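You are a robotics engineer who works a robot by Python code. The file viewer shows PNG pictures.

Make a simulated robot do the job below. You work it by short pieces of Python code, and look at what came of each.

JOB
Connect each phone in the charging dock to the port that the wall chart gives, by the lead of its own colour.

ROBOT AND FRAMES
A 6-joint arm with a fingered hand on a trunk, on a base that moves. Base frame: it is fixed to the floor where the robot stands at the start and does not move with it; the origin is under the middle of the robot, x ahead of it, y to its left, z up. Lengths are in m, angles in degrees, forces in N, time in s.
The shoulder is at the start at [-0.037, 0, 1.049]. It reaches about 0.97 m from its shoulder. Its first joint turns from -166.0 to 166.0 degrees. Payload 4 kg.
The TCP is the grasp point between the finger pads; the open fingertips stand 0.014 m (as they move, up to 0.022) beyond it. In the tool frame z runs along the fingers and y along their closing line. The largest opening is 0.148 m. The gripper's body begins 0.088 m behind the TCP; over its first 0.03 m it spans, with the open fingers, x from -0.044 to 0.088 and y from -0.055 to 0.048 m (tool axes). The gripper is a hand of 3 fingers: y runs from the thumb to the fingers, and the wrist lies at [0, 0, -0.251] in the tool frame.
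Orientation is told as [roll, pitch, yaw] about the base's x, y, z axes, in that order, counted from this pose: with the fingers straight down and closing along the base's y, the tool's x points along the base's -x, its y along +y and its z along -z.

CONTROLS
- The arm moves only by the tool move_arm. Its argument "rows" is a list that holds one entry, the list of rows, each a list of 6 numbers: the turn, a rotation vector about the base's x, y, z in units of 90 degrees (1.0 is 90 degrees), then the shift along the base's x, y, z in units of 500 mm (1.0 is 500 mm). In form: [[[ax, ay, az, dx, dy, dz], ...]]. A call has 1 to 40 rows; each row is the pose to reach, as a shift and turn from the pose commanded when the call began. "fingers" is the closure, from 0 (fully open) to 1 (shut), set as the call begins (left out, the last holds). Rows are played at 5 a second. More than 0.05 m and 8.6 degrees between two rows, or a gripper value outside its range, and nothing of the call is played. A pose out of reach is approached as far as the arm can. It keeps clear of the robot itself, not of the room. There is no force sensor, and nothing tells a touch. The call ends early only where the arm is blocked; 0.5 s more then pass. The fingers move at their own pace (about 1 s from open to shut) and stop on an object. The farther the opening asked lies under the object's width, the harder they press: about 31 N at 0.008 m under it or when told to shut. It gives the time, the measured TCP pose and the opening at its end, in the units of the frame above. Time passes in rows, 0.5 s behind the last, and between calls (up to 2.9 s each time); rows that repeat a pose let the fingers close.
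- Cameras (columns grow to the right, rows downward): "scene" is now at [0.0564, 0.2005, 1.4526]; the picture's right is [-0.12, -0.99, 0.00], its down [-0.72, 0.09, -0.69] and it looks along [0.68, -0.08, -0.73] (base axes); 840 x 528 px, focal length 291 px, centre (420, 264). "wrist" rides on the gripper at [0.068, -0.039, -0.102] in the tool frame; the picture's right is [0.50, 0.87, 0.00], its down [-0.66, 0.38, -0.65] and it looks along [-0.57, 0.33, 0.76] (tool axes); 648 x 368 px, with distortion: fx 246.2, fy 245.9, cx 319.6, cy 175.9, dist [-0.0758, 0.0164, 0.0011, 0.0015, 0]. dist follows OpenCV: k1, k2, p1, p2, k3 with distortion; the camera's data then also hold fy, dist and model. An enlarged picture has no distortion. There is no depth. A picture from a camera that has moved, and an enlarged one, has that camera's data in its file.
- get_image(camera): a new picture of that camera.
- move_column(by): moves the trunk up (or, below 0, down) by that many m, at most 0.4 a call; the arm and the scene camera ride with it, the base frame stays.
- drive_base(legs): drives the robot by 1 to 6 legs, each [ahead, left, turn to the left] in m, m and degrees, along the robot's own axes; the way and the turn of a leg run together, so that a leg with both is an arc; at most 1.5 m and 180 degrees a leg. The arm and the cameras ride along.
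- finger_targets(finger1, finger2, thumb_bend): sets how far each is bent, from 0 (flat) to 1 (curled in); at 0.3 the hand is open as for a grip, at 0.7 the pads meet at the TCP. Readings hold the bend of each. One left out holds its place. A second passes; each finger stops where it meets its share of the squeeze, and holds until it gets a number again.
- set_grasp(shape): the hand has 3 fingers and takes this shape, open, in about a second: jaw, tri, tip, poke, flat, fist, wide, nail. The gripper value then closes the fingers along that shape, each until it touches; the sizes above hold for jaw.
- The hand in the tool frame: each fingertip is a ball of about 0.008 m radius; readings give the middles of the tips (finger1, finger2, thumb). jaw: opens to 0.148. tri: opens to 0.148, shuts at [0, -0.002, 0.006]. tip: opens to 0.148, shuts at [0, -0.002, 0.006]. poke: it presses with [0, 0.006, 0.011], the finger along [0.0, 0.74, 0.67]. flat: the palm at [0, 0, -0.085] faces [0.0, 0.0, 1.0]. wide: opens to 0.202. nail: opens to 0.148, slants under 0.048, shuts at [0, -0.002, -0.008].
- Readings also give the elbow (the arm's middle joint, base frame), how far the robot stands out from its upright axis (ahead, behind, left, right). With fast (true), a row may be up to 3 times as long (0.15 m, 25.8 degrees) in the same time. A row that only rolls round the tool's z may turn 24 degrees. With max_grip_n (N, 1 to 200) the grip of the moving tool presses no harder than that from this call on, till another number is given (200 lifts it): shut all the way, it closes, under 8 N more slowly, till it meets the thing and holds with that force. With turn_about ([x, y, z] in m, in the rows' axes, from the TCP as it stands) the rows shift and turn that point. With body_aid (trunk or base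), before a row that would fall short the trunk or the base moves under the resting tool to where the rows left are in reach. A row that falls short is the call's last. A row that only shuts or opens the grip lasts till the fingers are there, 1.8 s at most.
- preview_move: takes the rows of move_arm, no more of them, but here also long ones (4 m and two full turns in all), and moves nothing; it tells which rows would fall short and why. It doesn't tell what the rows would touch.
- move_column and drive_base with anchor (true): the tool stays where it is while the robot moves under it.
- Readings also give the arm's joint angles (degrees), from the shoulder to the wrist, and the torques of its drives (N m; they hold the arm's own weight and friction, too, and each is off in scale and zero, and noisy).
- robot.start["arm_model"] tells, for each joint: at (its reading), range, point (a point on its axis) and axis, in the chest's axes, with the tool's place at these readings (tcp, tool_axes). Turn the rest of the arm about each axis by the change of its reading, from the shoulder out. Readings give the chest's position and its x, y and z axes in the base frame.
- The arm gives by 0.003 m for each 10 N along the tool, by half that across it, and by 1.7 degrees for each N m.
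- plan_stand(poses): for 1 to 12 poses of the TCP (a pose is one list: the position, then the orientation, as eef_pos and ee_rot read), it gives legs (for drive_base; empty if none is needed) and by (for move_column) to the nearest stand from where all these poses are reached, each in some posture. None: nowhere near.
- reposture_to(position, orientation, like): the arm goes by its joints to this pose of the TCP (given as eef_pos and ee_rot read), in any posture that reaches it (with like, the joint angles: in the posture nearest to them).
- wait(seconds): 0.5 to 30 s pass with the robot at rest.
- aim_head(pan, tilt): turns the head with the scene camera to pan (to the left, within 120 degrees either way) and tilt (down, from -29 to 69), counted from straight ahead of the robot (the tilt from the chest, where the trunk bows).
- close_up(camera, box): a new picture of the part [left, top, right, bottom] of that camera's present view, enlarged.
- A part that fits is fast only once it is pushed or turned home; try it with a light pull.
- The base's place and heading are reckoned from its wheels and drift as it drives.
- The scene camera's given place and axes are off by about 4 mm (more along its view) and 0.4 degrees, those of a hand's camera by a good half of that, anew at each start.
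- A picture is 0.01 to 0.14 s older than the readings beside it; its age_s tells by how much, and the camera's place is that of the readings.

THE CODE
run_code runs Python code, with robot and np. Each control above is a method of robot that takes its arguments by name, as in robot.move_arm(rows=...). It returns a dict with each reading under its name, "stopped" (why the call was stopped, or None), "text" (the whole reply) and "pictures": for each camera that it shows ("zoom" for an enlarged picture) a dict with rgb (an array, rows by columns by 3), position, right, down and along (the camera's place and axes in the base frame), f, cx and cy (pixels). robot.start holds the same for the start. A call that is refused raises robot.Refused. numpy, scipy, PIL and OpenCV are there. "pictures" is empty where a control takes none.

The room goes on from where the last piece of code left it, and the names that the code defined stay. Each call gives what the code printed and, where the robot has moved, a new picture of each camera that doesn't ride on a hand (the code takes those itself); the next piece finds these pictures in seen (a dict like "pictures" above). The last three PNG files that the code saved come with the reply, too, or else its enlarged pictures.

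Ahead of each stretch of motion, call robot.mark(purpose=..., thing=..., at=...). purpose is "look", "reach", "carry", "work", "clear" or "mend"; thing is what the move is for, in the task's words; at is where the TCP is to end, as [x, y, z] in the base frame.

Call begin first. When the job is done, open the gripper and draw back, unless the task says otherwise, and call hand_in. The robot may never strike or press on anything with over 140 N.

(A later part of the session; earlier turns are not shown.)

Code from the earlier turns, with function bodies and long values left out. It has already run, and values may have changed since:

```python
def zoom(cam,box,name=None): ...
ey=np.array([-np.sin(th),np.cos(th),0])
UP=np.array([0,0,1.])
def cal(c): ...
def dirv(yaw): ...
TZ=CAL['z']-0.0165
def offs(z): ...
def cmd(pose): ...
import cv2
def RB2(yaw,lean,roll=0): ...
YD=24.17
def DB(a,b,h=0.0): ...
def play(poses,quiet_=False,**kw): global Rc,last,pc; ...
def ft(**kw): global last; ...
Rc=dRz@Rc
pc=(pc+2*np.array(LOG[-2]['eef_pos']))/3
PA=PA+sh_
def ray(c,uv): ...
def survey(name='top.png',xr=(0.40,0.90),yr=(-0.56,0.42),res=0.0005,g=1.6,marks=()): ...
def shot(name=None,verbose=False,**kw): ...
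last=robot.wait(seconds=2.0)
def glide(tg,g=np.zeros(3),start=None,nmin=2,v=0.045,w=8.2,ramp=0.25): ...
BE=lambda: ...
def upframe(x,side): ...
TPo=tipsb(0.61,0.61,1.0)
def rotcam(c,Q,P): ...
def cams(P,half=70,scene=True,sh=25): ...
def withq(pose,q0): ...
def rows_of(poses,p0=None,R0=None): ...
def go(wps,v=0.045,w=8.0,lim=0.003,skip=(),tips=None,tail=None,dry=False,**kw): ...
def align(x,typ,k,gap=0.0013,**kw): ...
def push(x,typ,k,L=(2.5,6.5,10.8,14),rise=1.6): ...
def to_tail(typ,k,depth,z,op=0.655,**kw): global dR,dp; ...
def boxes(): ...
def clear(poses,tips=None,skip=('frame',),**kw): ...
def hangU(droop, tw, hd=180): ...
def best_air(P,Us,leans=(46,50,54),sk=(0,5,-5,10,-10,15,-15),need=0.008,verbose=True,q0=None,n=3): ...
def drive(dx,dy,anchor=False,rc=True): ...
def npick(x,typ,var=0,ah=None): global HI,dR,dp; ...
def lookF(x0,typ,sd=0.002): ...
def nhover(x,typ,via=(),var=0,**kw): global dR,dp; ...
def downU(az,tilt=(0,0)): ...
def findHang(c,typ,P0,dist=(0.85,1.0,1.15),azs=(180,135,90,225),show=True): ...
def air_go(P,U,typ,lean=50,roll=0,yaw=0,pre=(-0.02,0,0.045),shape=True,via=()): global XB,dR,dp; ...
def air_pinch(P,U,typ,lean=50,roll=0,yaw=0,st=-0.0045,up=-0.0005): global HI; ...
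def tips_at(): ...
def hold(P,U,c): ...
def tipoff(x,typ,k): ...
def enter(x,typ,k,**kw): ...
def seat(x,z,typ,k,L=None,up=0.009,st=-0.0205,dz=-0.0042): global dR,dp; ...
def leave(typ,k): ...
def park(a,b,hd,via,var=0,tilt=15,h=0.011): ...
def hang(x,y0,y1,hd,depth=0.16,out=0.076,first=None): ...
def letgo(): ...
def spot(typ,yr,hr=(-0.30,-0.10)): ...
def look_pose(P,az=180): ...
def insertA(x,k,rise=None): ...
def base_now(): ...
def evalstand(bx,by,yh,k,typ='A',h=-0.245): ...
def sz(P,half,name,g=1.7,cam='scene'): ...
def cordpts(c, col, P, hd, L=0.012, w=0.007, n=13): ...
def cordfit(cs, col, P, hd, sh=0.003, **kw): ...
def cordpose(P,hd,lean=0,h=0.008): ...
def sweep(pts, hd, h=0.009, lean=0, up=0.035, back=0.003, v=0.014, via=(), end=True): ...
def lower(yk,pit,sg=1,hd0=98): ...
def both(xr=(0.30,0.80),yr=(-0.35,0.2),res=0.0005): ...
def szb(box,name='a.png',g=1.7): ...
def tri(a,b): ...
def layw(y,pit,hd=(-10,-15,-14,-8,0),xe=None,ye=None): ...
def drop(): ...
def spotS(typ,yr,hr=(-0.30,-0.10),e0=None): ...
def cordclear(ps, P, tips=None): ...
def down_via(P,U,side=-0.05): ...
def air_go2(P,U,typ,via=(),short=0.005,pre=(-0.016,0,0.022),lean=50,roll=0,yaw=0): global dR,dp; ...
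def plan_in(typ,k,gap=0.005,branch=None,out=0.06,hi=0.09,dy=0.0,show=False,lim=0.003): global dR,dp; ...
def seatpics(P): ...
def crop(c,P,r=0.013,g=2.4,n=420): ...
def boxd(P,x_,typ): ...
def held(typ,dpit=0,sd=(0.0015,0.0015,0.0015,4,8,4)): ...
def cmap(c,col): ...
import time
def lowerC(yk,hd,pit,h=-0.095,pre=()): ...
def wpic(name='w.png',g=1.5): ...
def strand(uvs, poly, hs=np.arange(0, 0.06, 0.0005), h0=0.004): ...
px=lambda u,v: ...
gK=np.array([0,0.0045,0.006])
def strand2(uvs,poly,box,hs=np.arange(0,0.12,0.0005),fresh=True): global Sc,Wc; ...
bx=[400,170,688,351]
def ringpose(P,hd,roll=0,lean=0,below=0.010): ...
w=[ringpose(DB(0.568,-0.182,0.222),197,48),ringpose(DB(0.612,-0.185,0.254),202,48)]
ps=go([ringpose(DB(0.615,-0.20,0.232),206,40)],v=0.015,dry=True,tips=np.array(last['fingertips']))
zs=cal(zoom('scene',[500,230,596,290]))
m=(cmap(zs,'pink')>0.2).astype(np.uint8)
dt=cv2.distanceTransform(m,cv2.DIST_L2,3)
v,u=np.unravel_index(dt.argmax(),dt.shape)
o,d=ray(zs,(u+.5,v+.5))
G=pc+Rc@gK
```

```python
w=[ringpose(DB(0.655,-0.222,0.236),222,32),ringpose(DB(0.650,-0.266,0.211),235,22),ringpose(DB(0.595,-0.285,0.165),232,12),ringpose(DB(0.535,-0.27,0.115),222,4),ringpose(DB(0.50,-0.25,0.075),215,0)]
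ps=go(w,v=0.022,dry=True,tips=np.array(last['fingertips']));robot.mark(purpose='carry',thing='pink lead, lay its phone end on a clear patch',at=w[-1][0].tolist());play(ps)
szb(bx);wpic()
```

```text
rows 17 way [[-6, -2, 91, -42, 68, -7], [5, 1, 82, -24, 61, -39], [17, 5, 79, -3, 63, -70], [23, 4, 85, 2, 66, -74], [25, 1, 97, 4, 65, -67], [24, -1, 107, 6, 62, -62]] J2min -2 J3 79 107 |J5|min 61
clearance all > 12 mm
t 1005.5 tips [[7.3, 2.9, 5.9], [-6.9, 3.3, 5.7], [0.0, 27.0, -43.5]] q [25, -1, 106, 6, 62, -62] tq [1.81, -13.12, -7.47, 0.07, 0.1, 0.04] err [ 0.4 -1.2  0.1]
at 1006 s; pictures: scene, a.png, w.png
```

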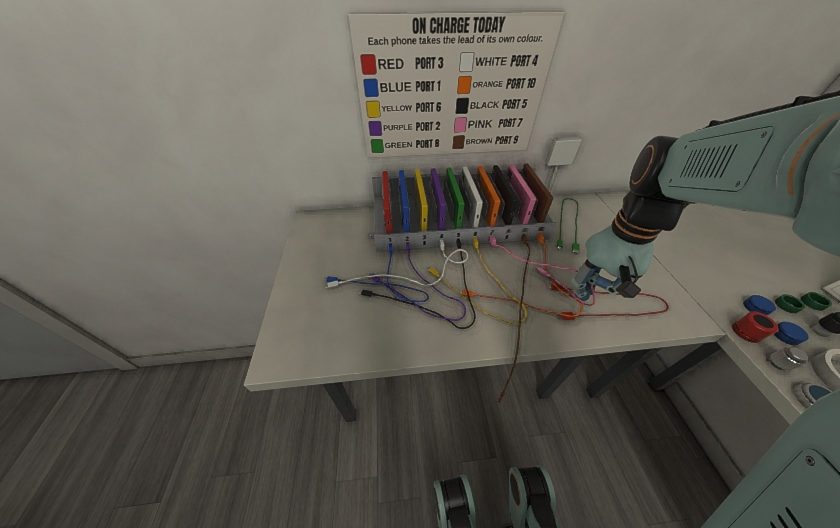

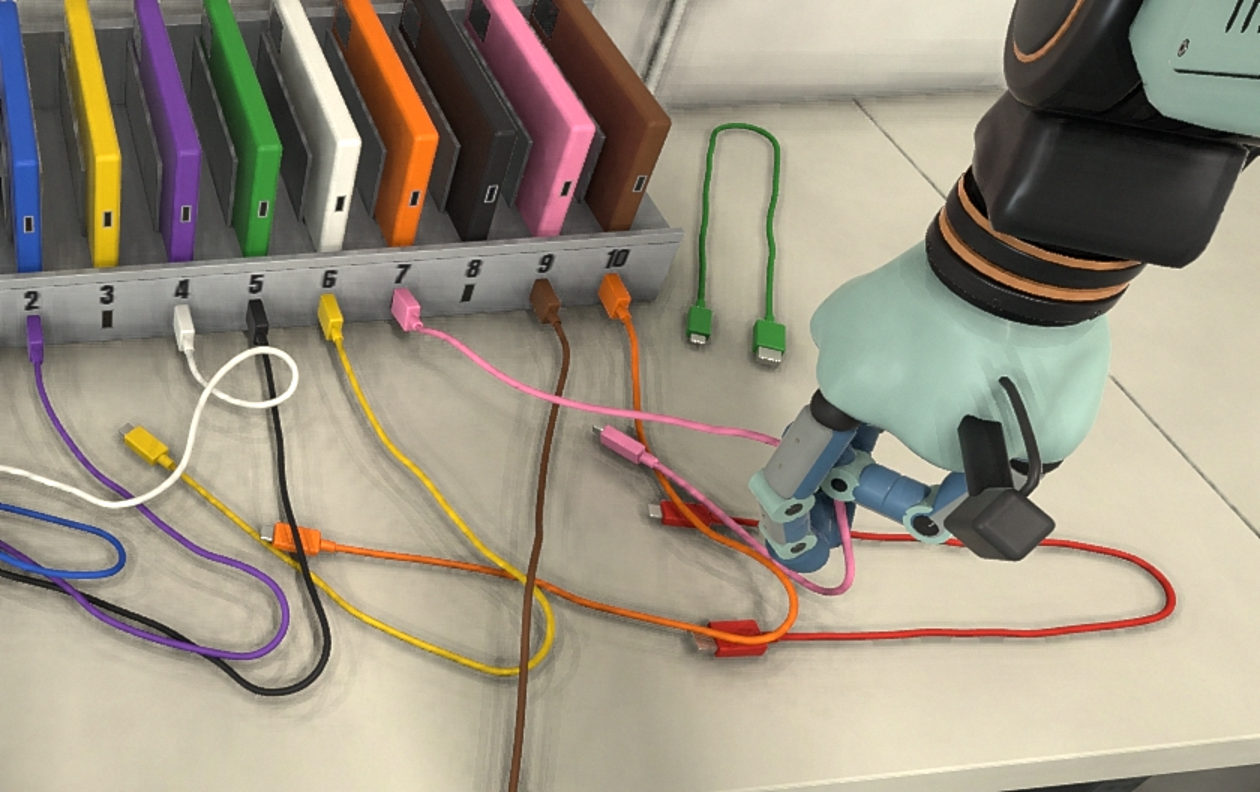

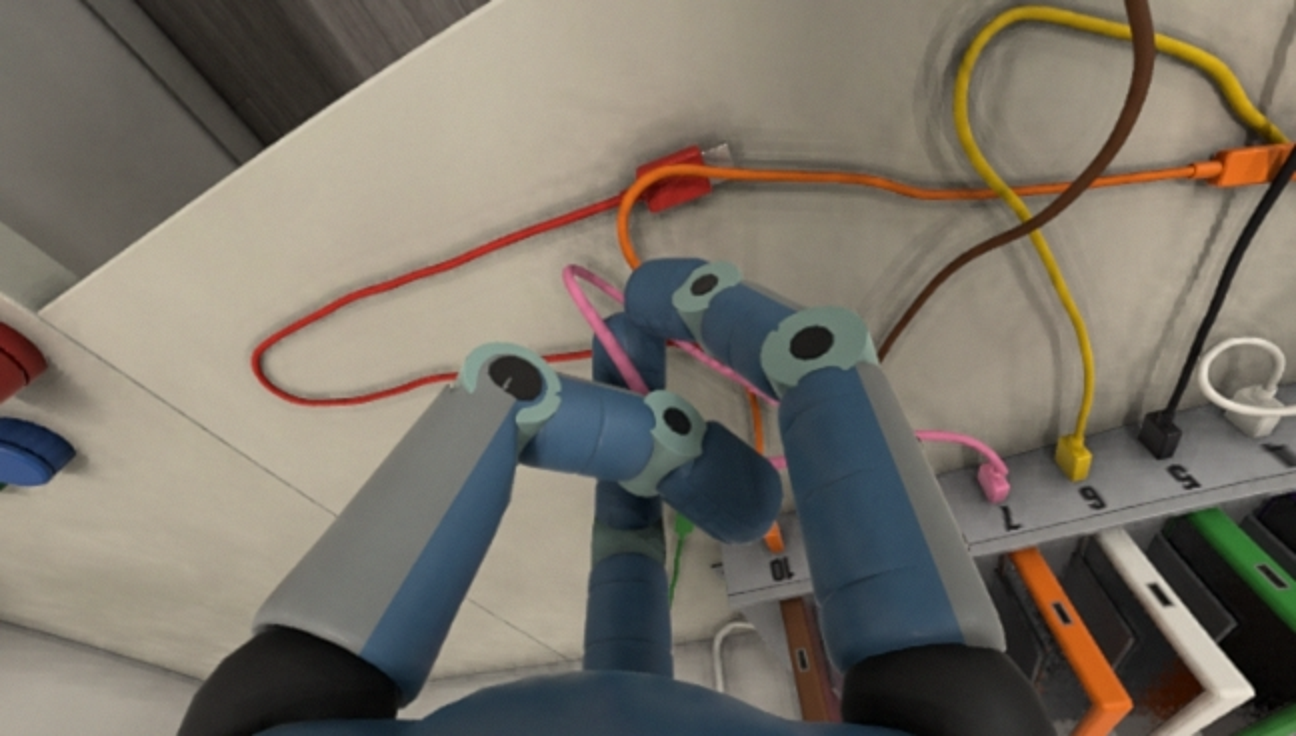

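```python
ft(finger1=0.60,finger2=0.60)
ps=go([(pc+UP*0.07-ey*0.01,Rc),ringpose(DB(0.50,-0.30,0.17),200)],v=0.035,dry=True,tips=np.array(last['fingertips']));robot.mark(purpose='clear',thing='pink lead',at=ps[-1][0].tolist());play(ps)
szb([470,215,630,315]);wpic();print(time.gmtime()[3:5])
```

```text
t 1006.9 bend [0.62, 0.62, 1.0] tips [[20.1, 11.0, 4.5], [-19.8, 10.8, 7.1], [-0.7, 28.0, -40.7]] 
rows 7 way [[24, -1, 107, 6, 62, -62], [27, -3, 98, 6, 73, -63], [33, -1, 91, 7, 78, -53]] J2min -3 J3 91 107 |J5|min 62
clearance all > 12 mm
t 1008.8 tips [[22.6, 12.8, 5.8], [-23.5, 12.5, 6.0], [-0.8, 29.1, -37.9]] q [33, 0, 91, 8, 78, -54] tq [1.74, -14.25, -7.33, 0.01, -0.02, 0.06] err [ 2.3 -1.1 -0.4]
(13, 57)
at 1010 s; pictures: scene, a.png, w.png
```

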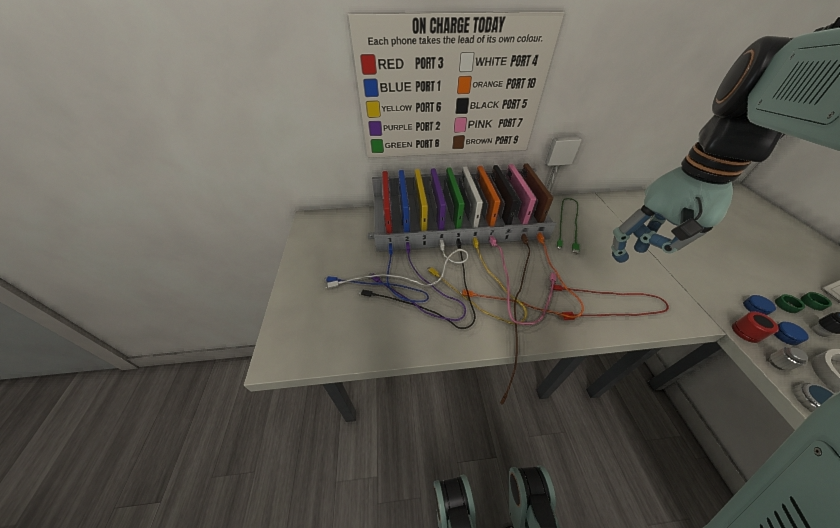

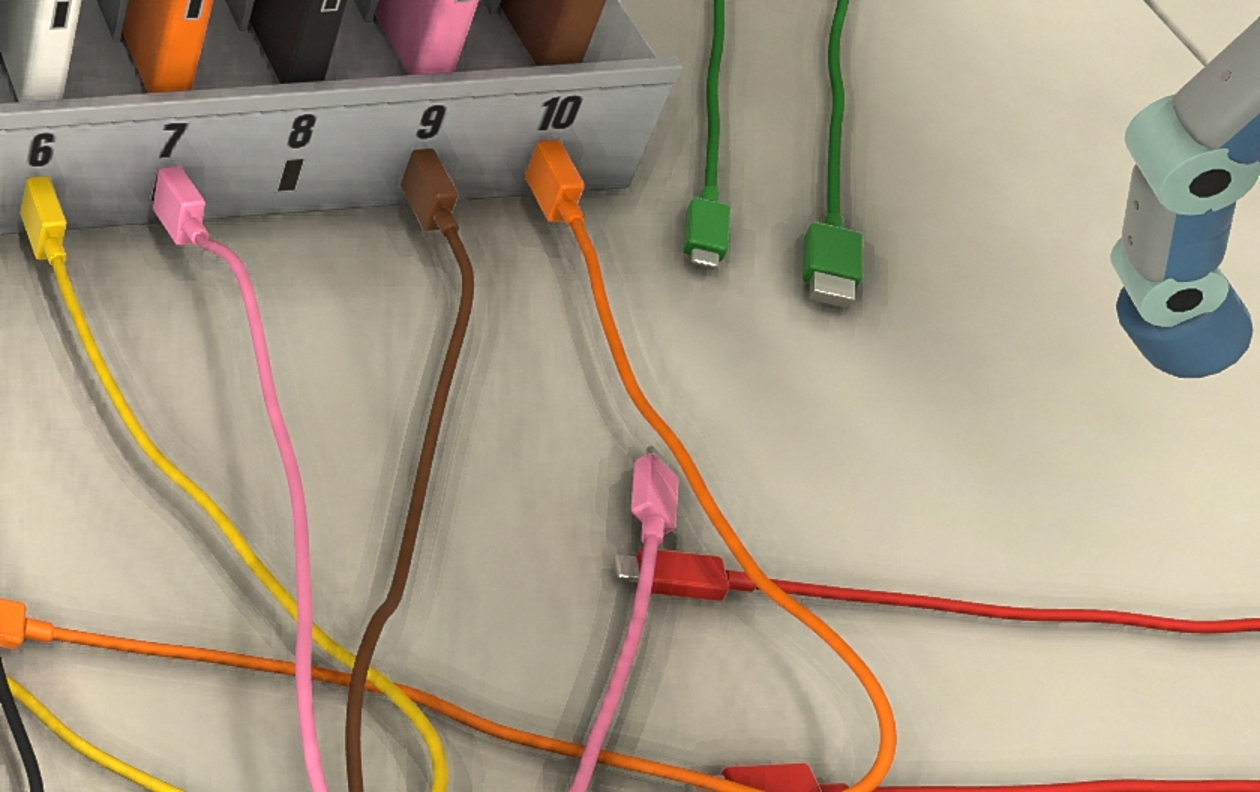

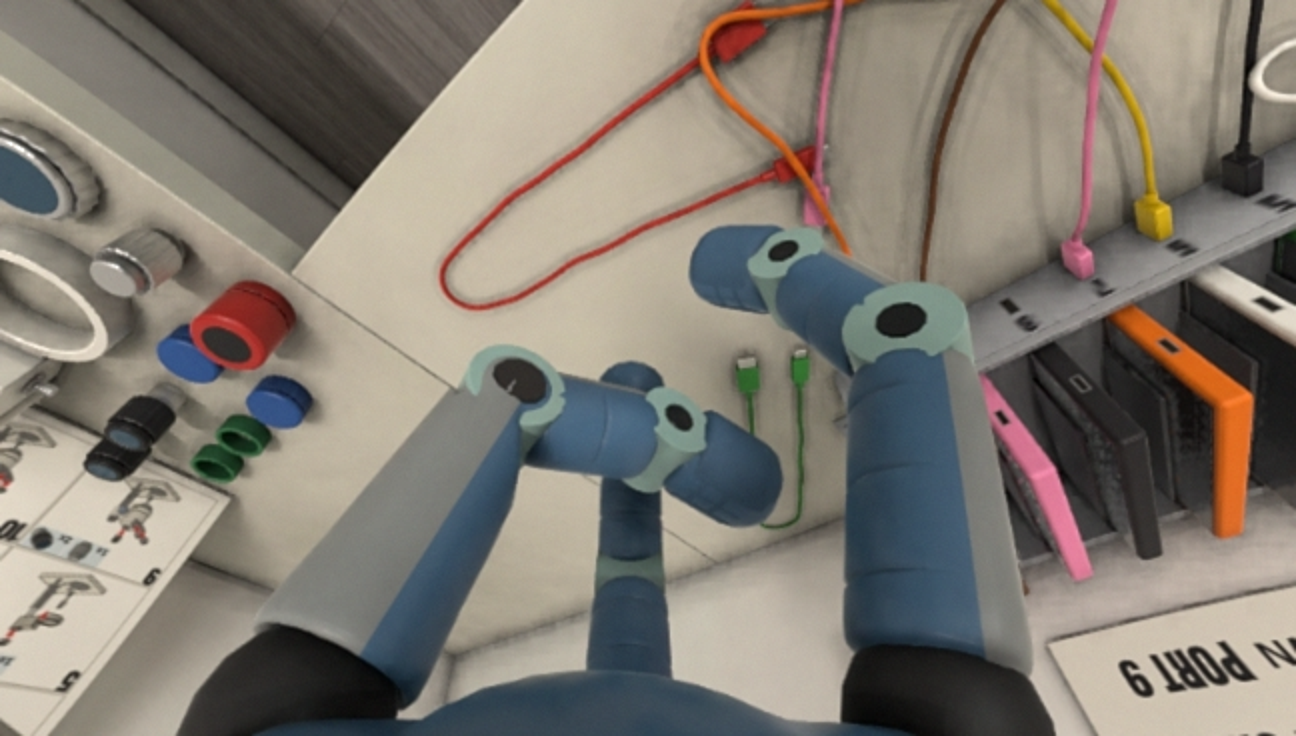

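```python
survey('top.png',xr=(0.40,0.76),yr=(-0.36,0.04),res=0.0004);bx2=[450,240,610,340];szb(bx2);sz(PA[6],14,'b.png')
```

```text
at 1010 s; pictures: top.png, a.png, b.png
```

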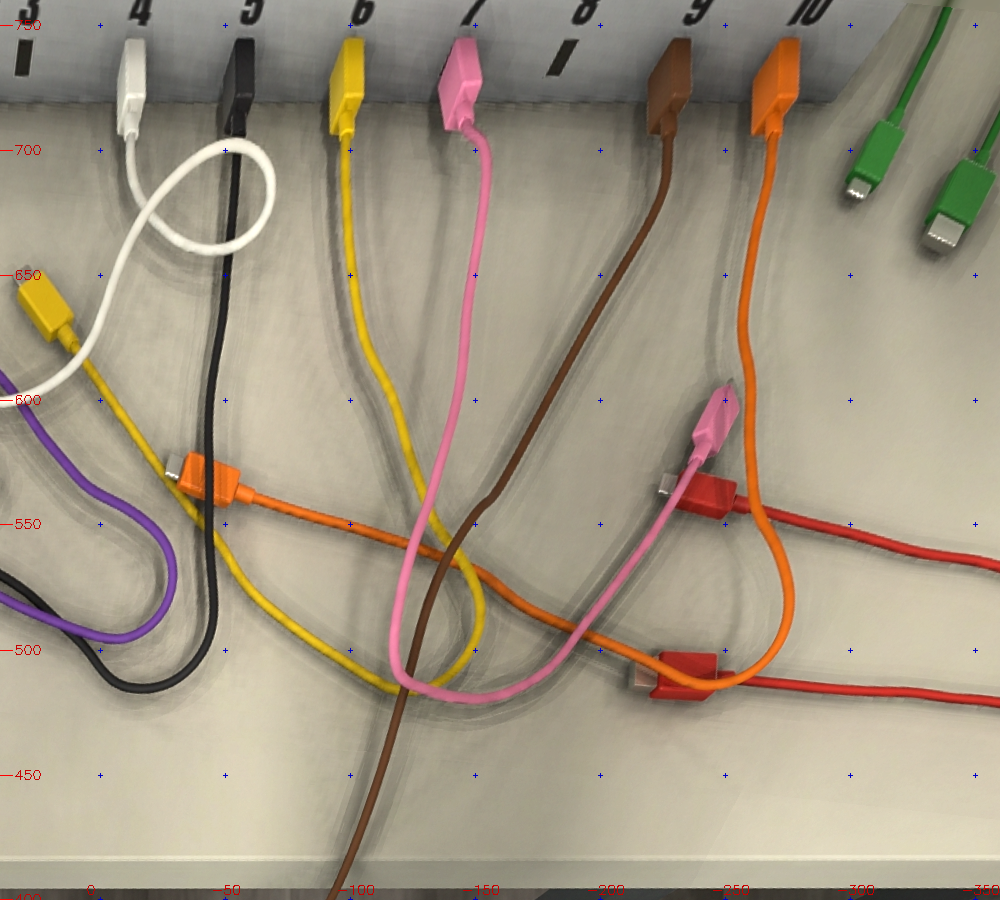

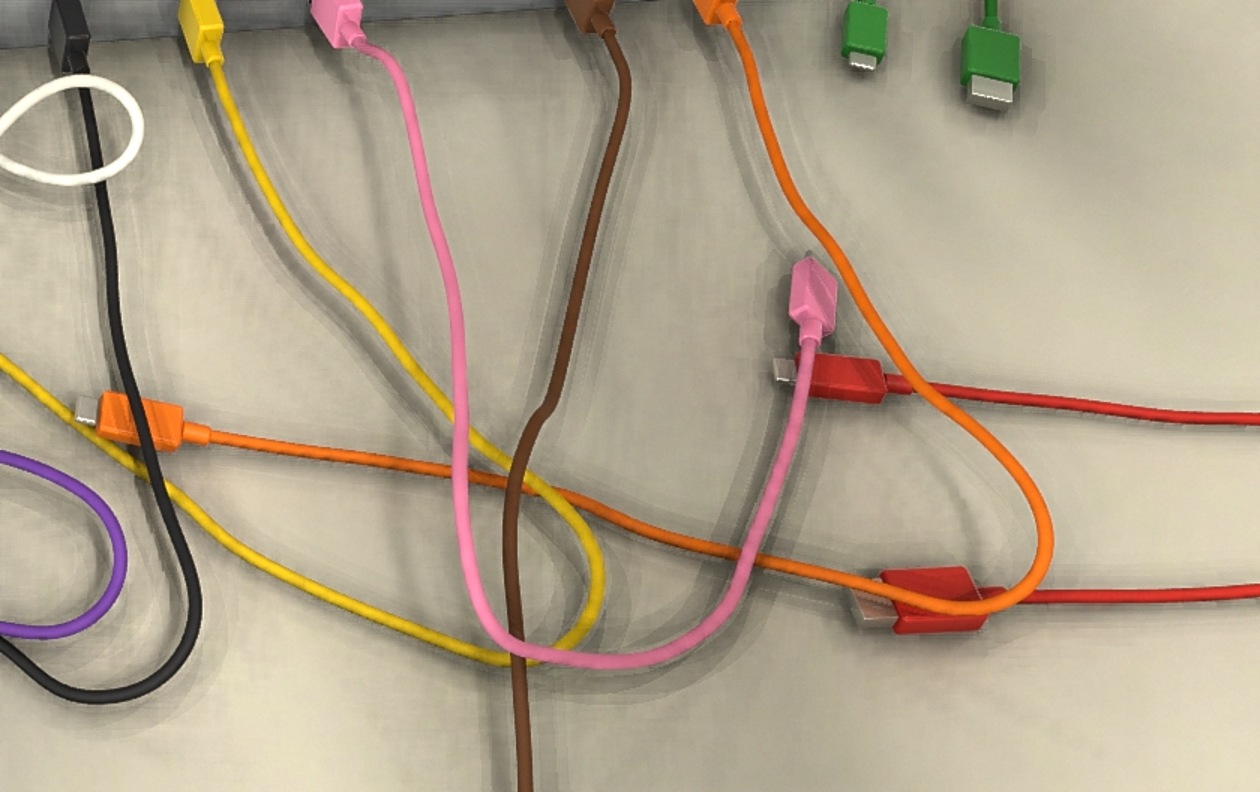

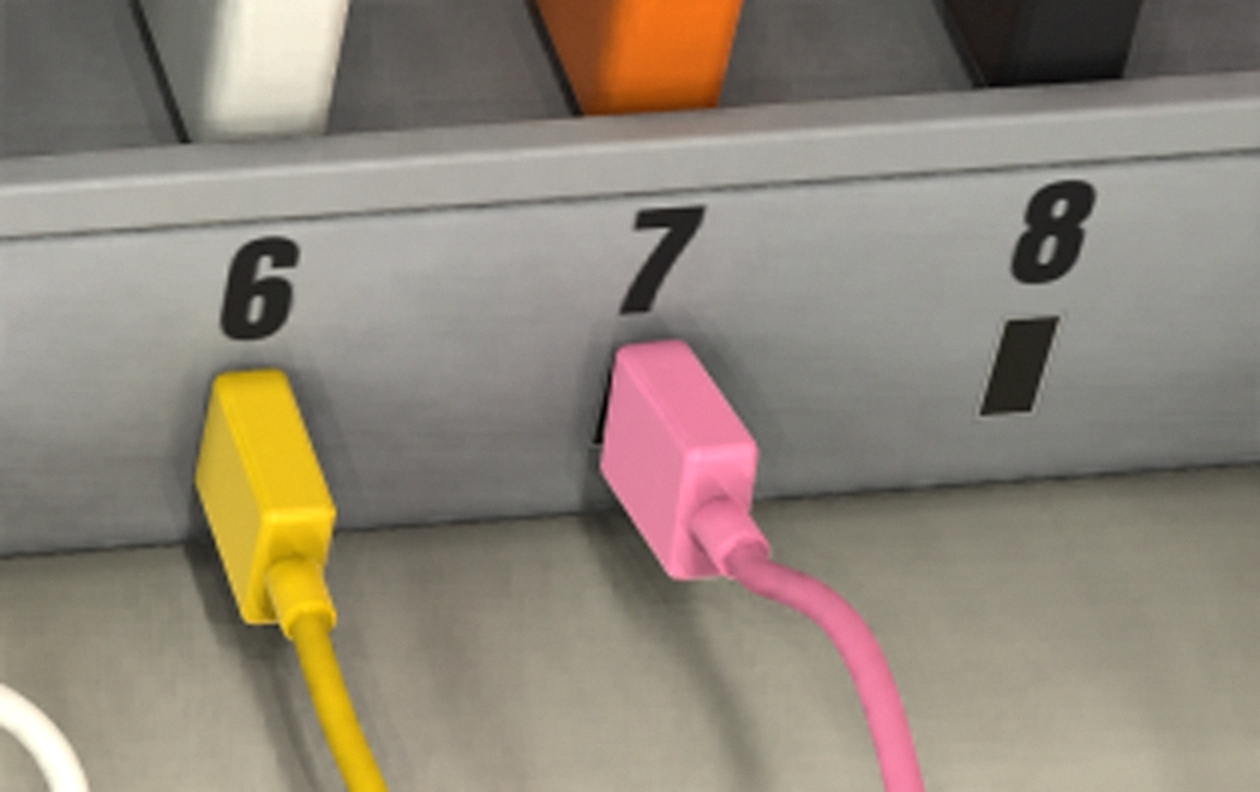

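```python
P=DB(0.527,-0.208,0.012);hd=211-60  # strand heading
hd=149
a=ringpose(P+UP*0.04,hd)
ps=go([a],dry=True,tips=TPo);robot.mark(purpose='reach',thing='pink lead, its cord near the phone plug',at=ringpose(P,hd)[0].tolist());play(ps)
cs=cams(P,half=120,sh=40);wpic();szb(bx2)
p,h2=cordfit(cs,'pink',P,hd,sh=0.02,w=0.009)
```

```text
rows 9 way [[33, -1, 91, 7, 78, -53], [16, 2, 106, 4, 59, 13]] J2min -1 J3 91 106 |J5|min 59
clearance all > 12 mm
t 1011.8 tips [[22.6, 12.8, 5.8], [-23.5, 12.5, 6.0], [-0.8, 29.1, -37.9]] q [16, 2, 106, 4, 59, 13] tq [2.1, -14.86, -6.89, 0.21, -0.02, 0.11] err [ 0.2 -2.6 -0. ]
no ports in view
cord [ 527.7 -206.8    8.3] hd 143.0 slope -0.00 pts [13, 13] dia [np.float64(3.4), np.float64(3.4)]
at 1012 s; pictures: scene, w.png, a.png
```

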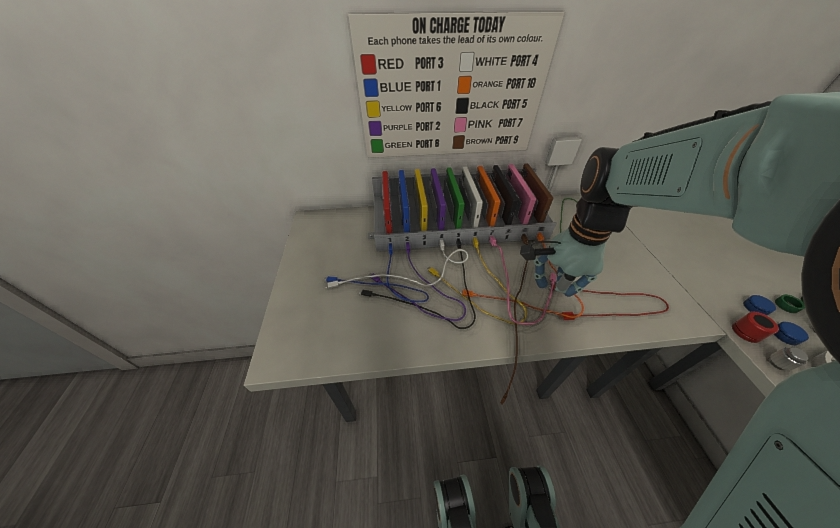

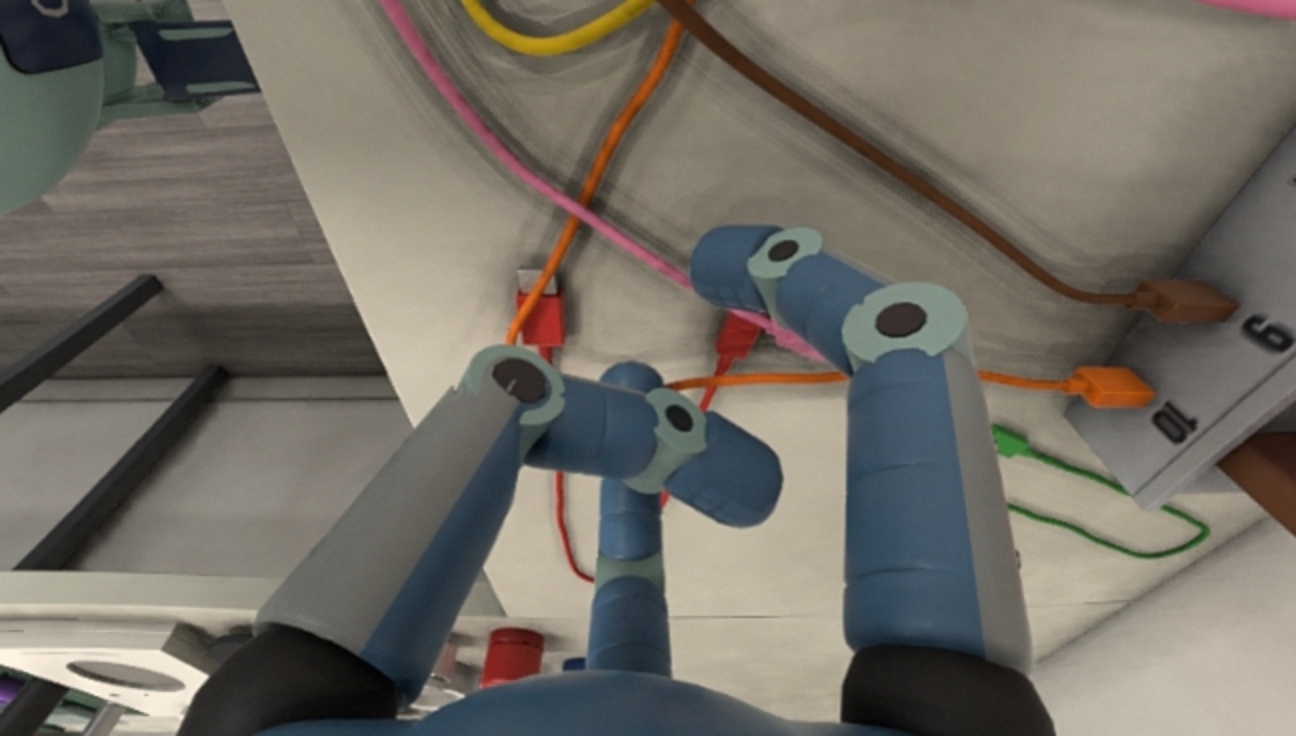

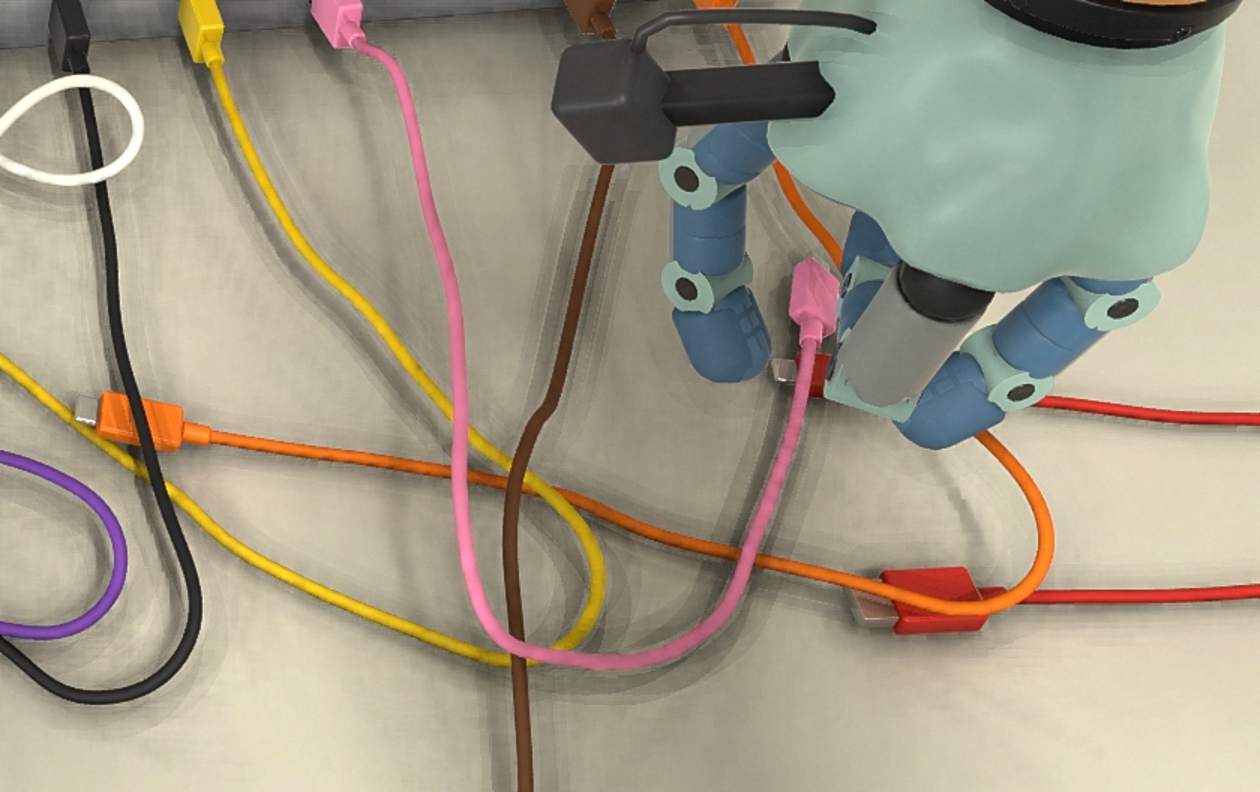

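```python
dp,dR=offs(cs[0]);p=p+dirv(YD+143)*(-0.006)
ft(finger1=0.635,finger2=0.635)
b=cmd(cordpose(p,143,0,0.0068));ps=go([b],dry=True,tips=TPo,tail=3,v=0.02);play(ps)
ft(finger1=0.71,finger2=0.71)
robot.mark(purpose='carry',thing='pink lead, phone end',at=(b[0]+UP*0.04).tolist());play([(b[0]+UP*h,b[1]) for h in(0.005,0.015,0.03,0.04)]);wpic();szb(bx2)
```

```text
t 1012.7 bend [0.63, 0.63, 1.0] tips [[17.2, 10.9, 6.8], [-17.7, 11.5, 6.1], [-0.8, 29.1, -37.9]] 
rows 5 way [[16, 2, 106, 4, 59, 13], [16, 5, 108, 5, 53, 19]] J2min 2 J3 106 108 |J5|min 53
clearance {'table': (-1.9, 'F1tip', 4)}
t 1014.0 tips [[19.2, 9.7, 6.2], [-17.3, 9.8, 5.8], [-0.8, 29.1, -37.9]] q [16, 5, 108, 5, 54, 19] tq [0.93, -10.79, -3.8, 0.16, 0.09, 0.17] err [-0.4 -0.3  4.1]
t 1014.8 bend [0.66, 0.65, 1.0] tips [[14.6, 8.7, 5.8], [-14.6, 8.9, 7.1], [-0.8, 29.1, -37.9]] 
t 1016.1 tips [[15.9, 8.6, 7.3], [-16.6, 9.3, 7.2], [-0.8, 29.1, -37.9]] q [16, 2, 105, 4, 60, 19] tq [1.53, -14.34, -7.45, 0.11, 0.11, 0.11] err [ 0.2  0.5 -0. ]
at 1016 s; pictures: scene, w.png, a.png
```

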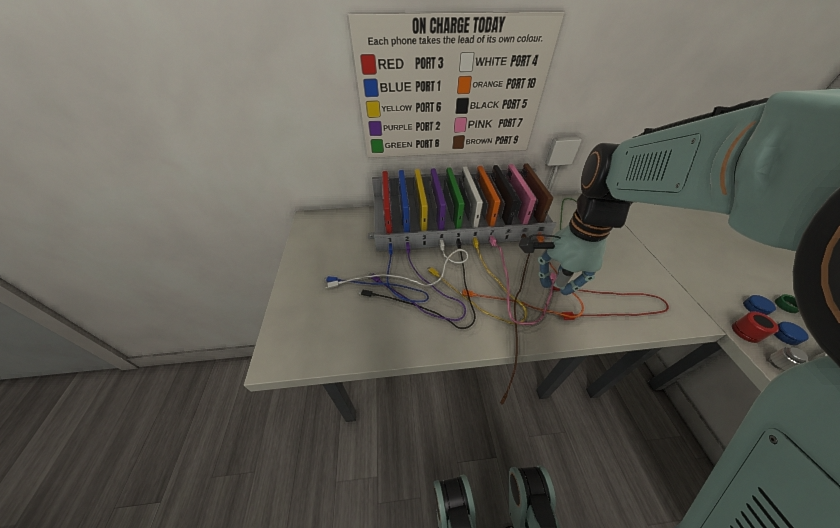

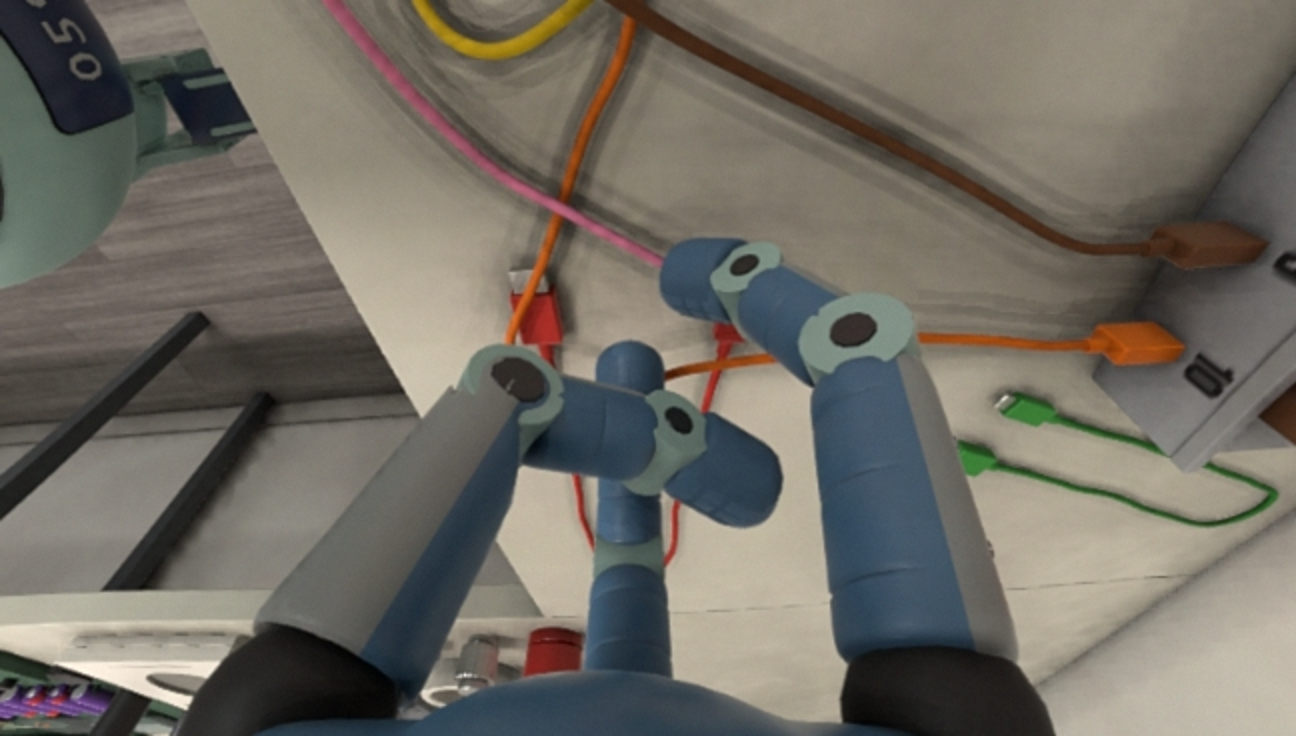

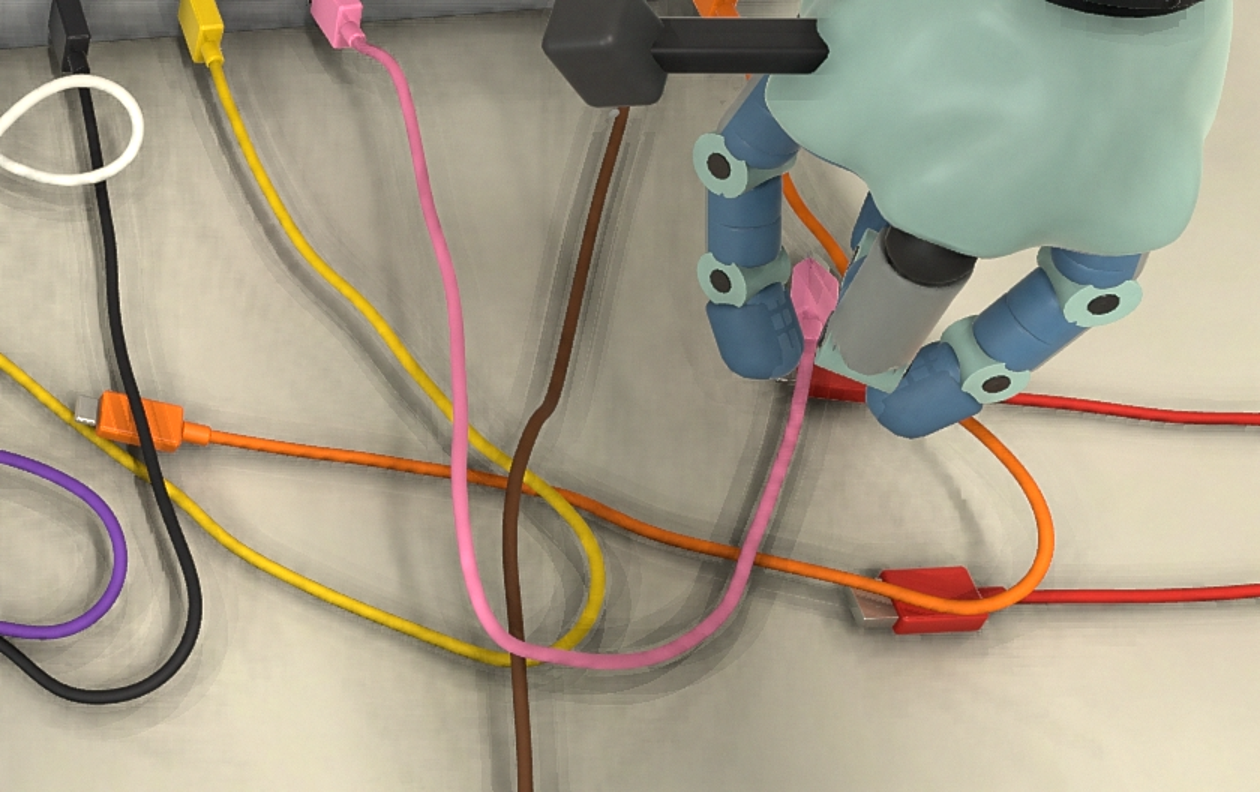

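```python
PK=strand2([(335,8),(385,66),(440,125),(500,176),(560,208),(620,240)],[(500,635),(540,655),(600,662),(650,657),(700,635),(730,605),(748,560),(775,480),(795,410),(808,345)],bx2)
W,pv=shot(verbose=False);cs=cams(DB(0.485,-0.16,0.012),half=100,sh=30)
for P,hd in((DB(0.490,-0.175,0.01),125),(DB(0.479,-0.15,0.013),95),(DB(0.478,-0.135,0.018),80)): cordfit(cs,'pink',P,hd,sh=0.02,w=0.009,L=0.006)
print(dp)
```

```text
no ports in view
[ 471.1 -131.3   21.5] 0.12
[ 474.4 -145.1   15. ] 0.13
[ 480.7 -162.2    9. ] 0.05
[ 492.  -179.8    5.5] 0.07
[ 507.7 -192.3    5. ] 0.07
[ 524.9 -204.9    6.5] 0.05
no ports in view
no ports in view
cord [ 489.2 -175.5    5.7] hd 130.7 slope -0.00 pts [13, 13] dia [np.float64(3.4), np.float64(3.4)]
cord [ 476.  -150.3   12.8] hd 107.2 slope 0.09 pts [13, 13] dia [np.float64(3.5), np.float64(3.4)]
cord [ 472.8 -134.1   19.2] hd 89.3 slope 0.08 pts [8, 13] dia [np.float64(3.9), np.float64(3.4)]
[-0.0008 -0.0007 -0.0009]
at 1016 s; pictures: w.png
```

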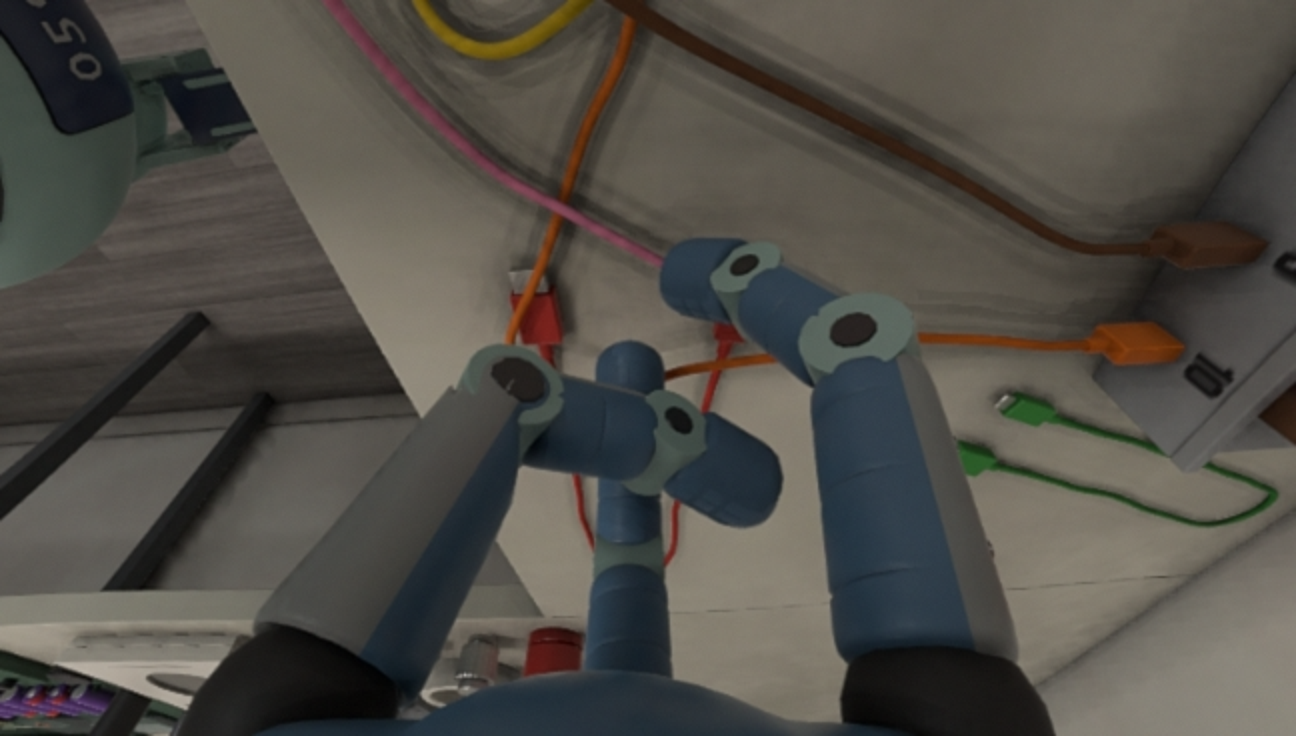

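```python
P=DB(0.532,-0.210,0.008);cs=cams(P,half=120,sh=40);p,h2=cordfit(cs,'pink',P,143,sh=0.004,w=0.009);dp,dR=offs(cs[0])
def nailcord(p,yaw,h): return cmd((np.r_[p[:2],TZ+h],RB2(YD+yaw,0,0)))
a=nailcord(p,173,0.035);b=nailcord(p,173,0.0012)
robot.mark(purpose='mend',thing='pink lead, its cord near the phone plug',at=b[0].tolist())
ps=glide(a,nmin=4);play(ps+[a,a],fingers=1-0.018/0.148)
play(glide(b,nmin=4,v=0.012));play([b],fingers=1.0,max_grip_n=5);play([(b[0]+UP*h,b[1]) for h in(0.004,0.012,0.022,0.035)]);wpic();szb(bx2)
```

```text
no ports in view
cord [ 532.  -210.     7.6] hd 143.0 slope -0.00 pts [10, 13] dia [np.float64(3.3), np.float64(3.4)]
t 1017.5 tips [[15.2, 8.1, -8.1], [-14.8, 8.8, -8.5], [-0.1, -17.6, -8.2]] q [16, 4, 105, 4, 58, -11] tq [1.66, -15.4, -6.66, 0.07, 0.03, 0.16] err [ 1.7 -0.5 -0.3]
t 1018.6 tips [[15.2, 8.1, -8.1], [-14.8, 8.8, -8.5], [-0.1, -17.6, -8.2]] q [16, 7, 108, 5, 53, -11] tq [1.59, -16.18, -6.12, 0.05, 0.04, 0.15] err [ 0.4 -1.   0.1]
t 1019.5 tips [[8.8, 5.4, -6.7], [-8.4, 6.3, -7.7], [0.2, -10.2, -8.9]] q [16, 7, 108, 5, 53, -11] tq [1.5, -15.25, -6.02, 0.24, 0.11, 0.1] err [ 0.5 -1.1 -0.3]
t 1021.2 tips [[6.8, 5.4, -7.1], [-7.0, 4.5, -7.4], [0.1, -6.9, -6.9]] q [17, 4, 105, 4, 58, -11] tq [1.69, -14.94, -7.34, 0.1, 0.11, 0.14] err [ 0.  -1.2  0.6]
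at 1022 s; pictures: scene, w.png, a.png
```

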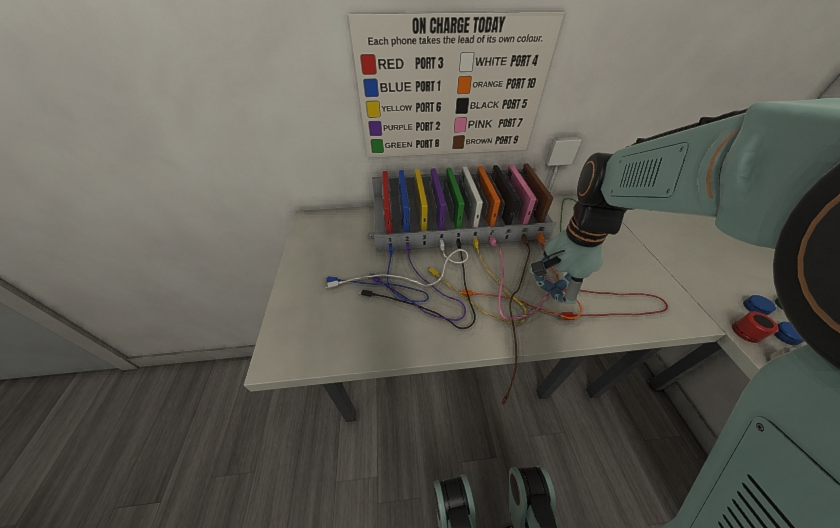

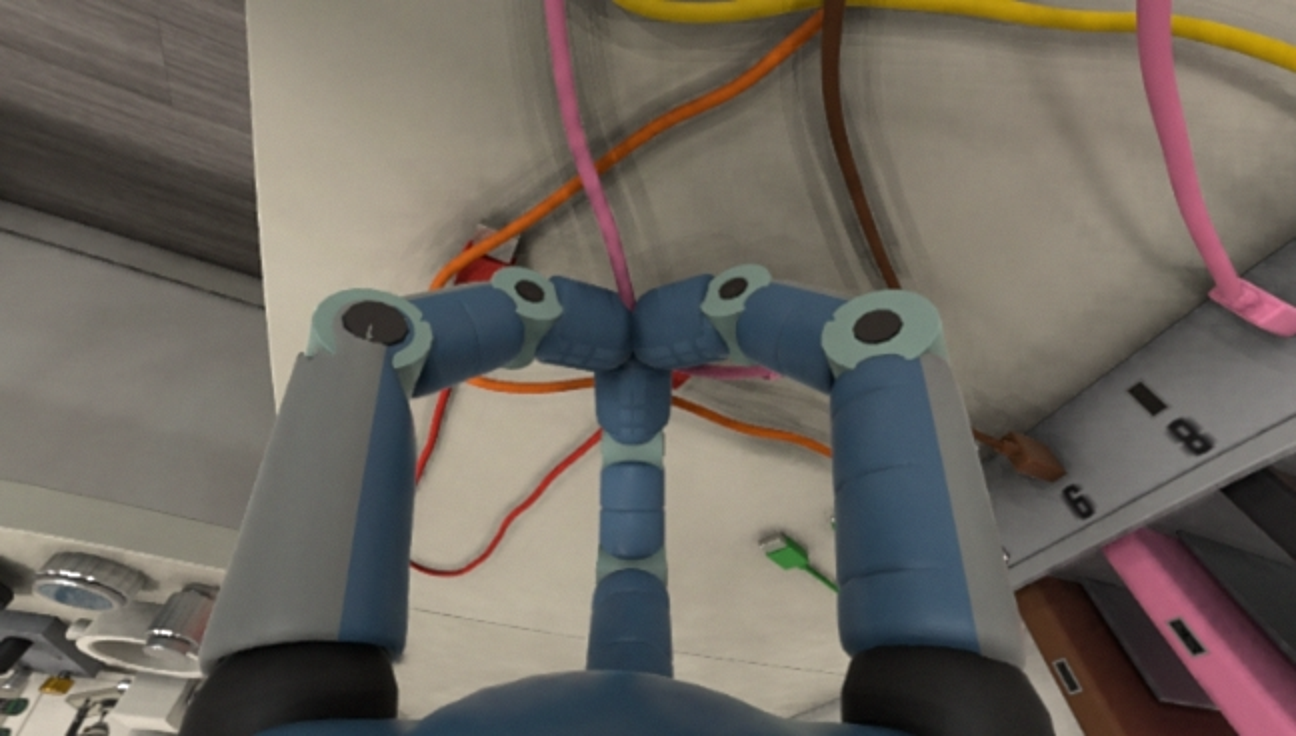

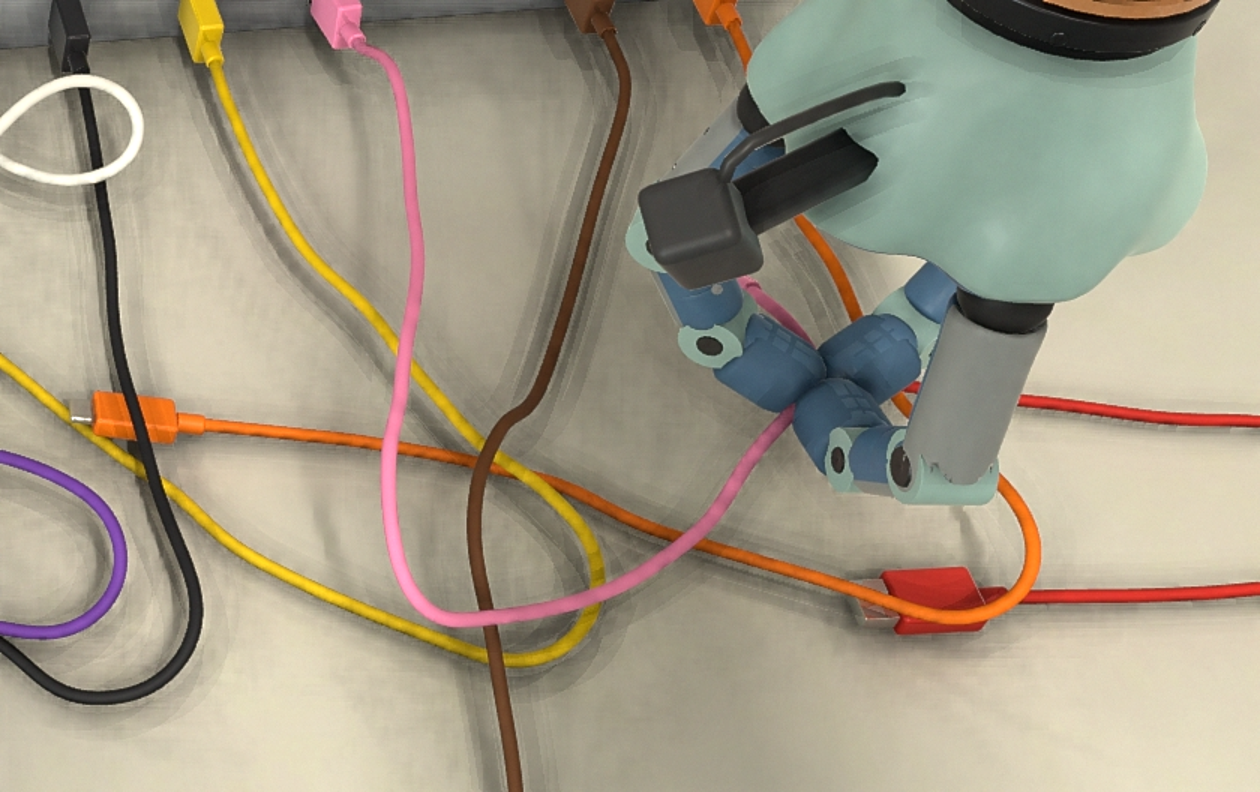

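```python
w=[nailcord(DB(0.515,-0.215),160,0.095),nailcord(DB(0.46,-0.225),110,0.125),nailcord(DB(0.385,-0.20),60,0.10),nailcord(DB(0.362,-0.19),45,0.03)]
ps=go(w,v=0.028,w=8,dry=True,tips=np.array(last['fingertips']));robot.mark(purpose='carry',thing='pink lead, phone end (hang it over the edge)',at=w[-1][0].tolist());play(ps)
wpic();szb([400,220,688,401])
```

```text
rows 20 way [[17, 4, 106, 4, 57, -11], [19, -1, 103, 5, 66, 0], [24, -10, 108, 6, 69, 45], [24, -20, 124, 6, 64, 94], [23, -19, 136, 7, 51, 109]] J2min -21 J3 103 136 |J5|min 51
clearance all > 12 mm
t 1025.9 tips [[6.8, 5.4, -7.1], [-7.0, 4.5, -7.4], [0.1, -6.9, -6.9]] q [23, -19, 136, 6, 51, 109] tq [0.92, -6.44, -6.31, 0.08, -0.02, 0.08] err [-0.2 -0.2 -0.1]
at 1026 s; pictures: scene, w.png, a.png
```

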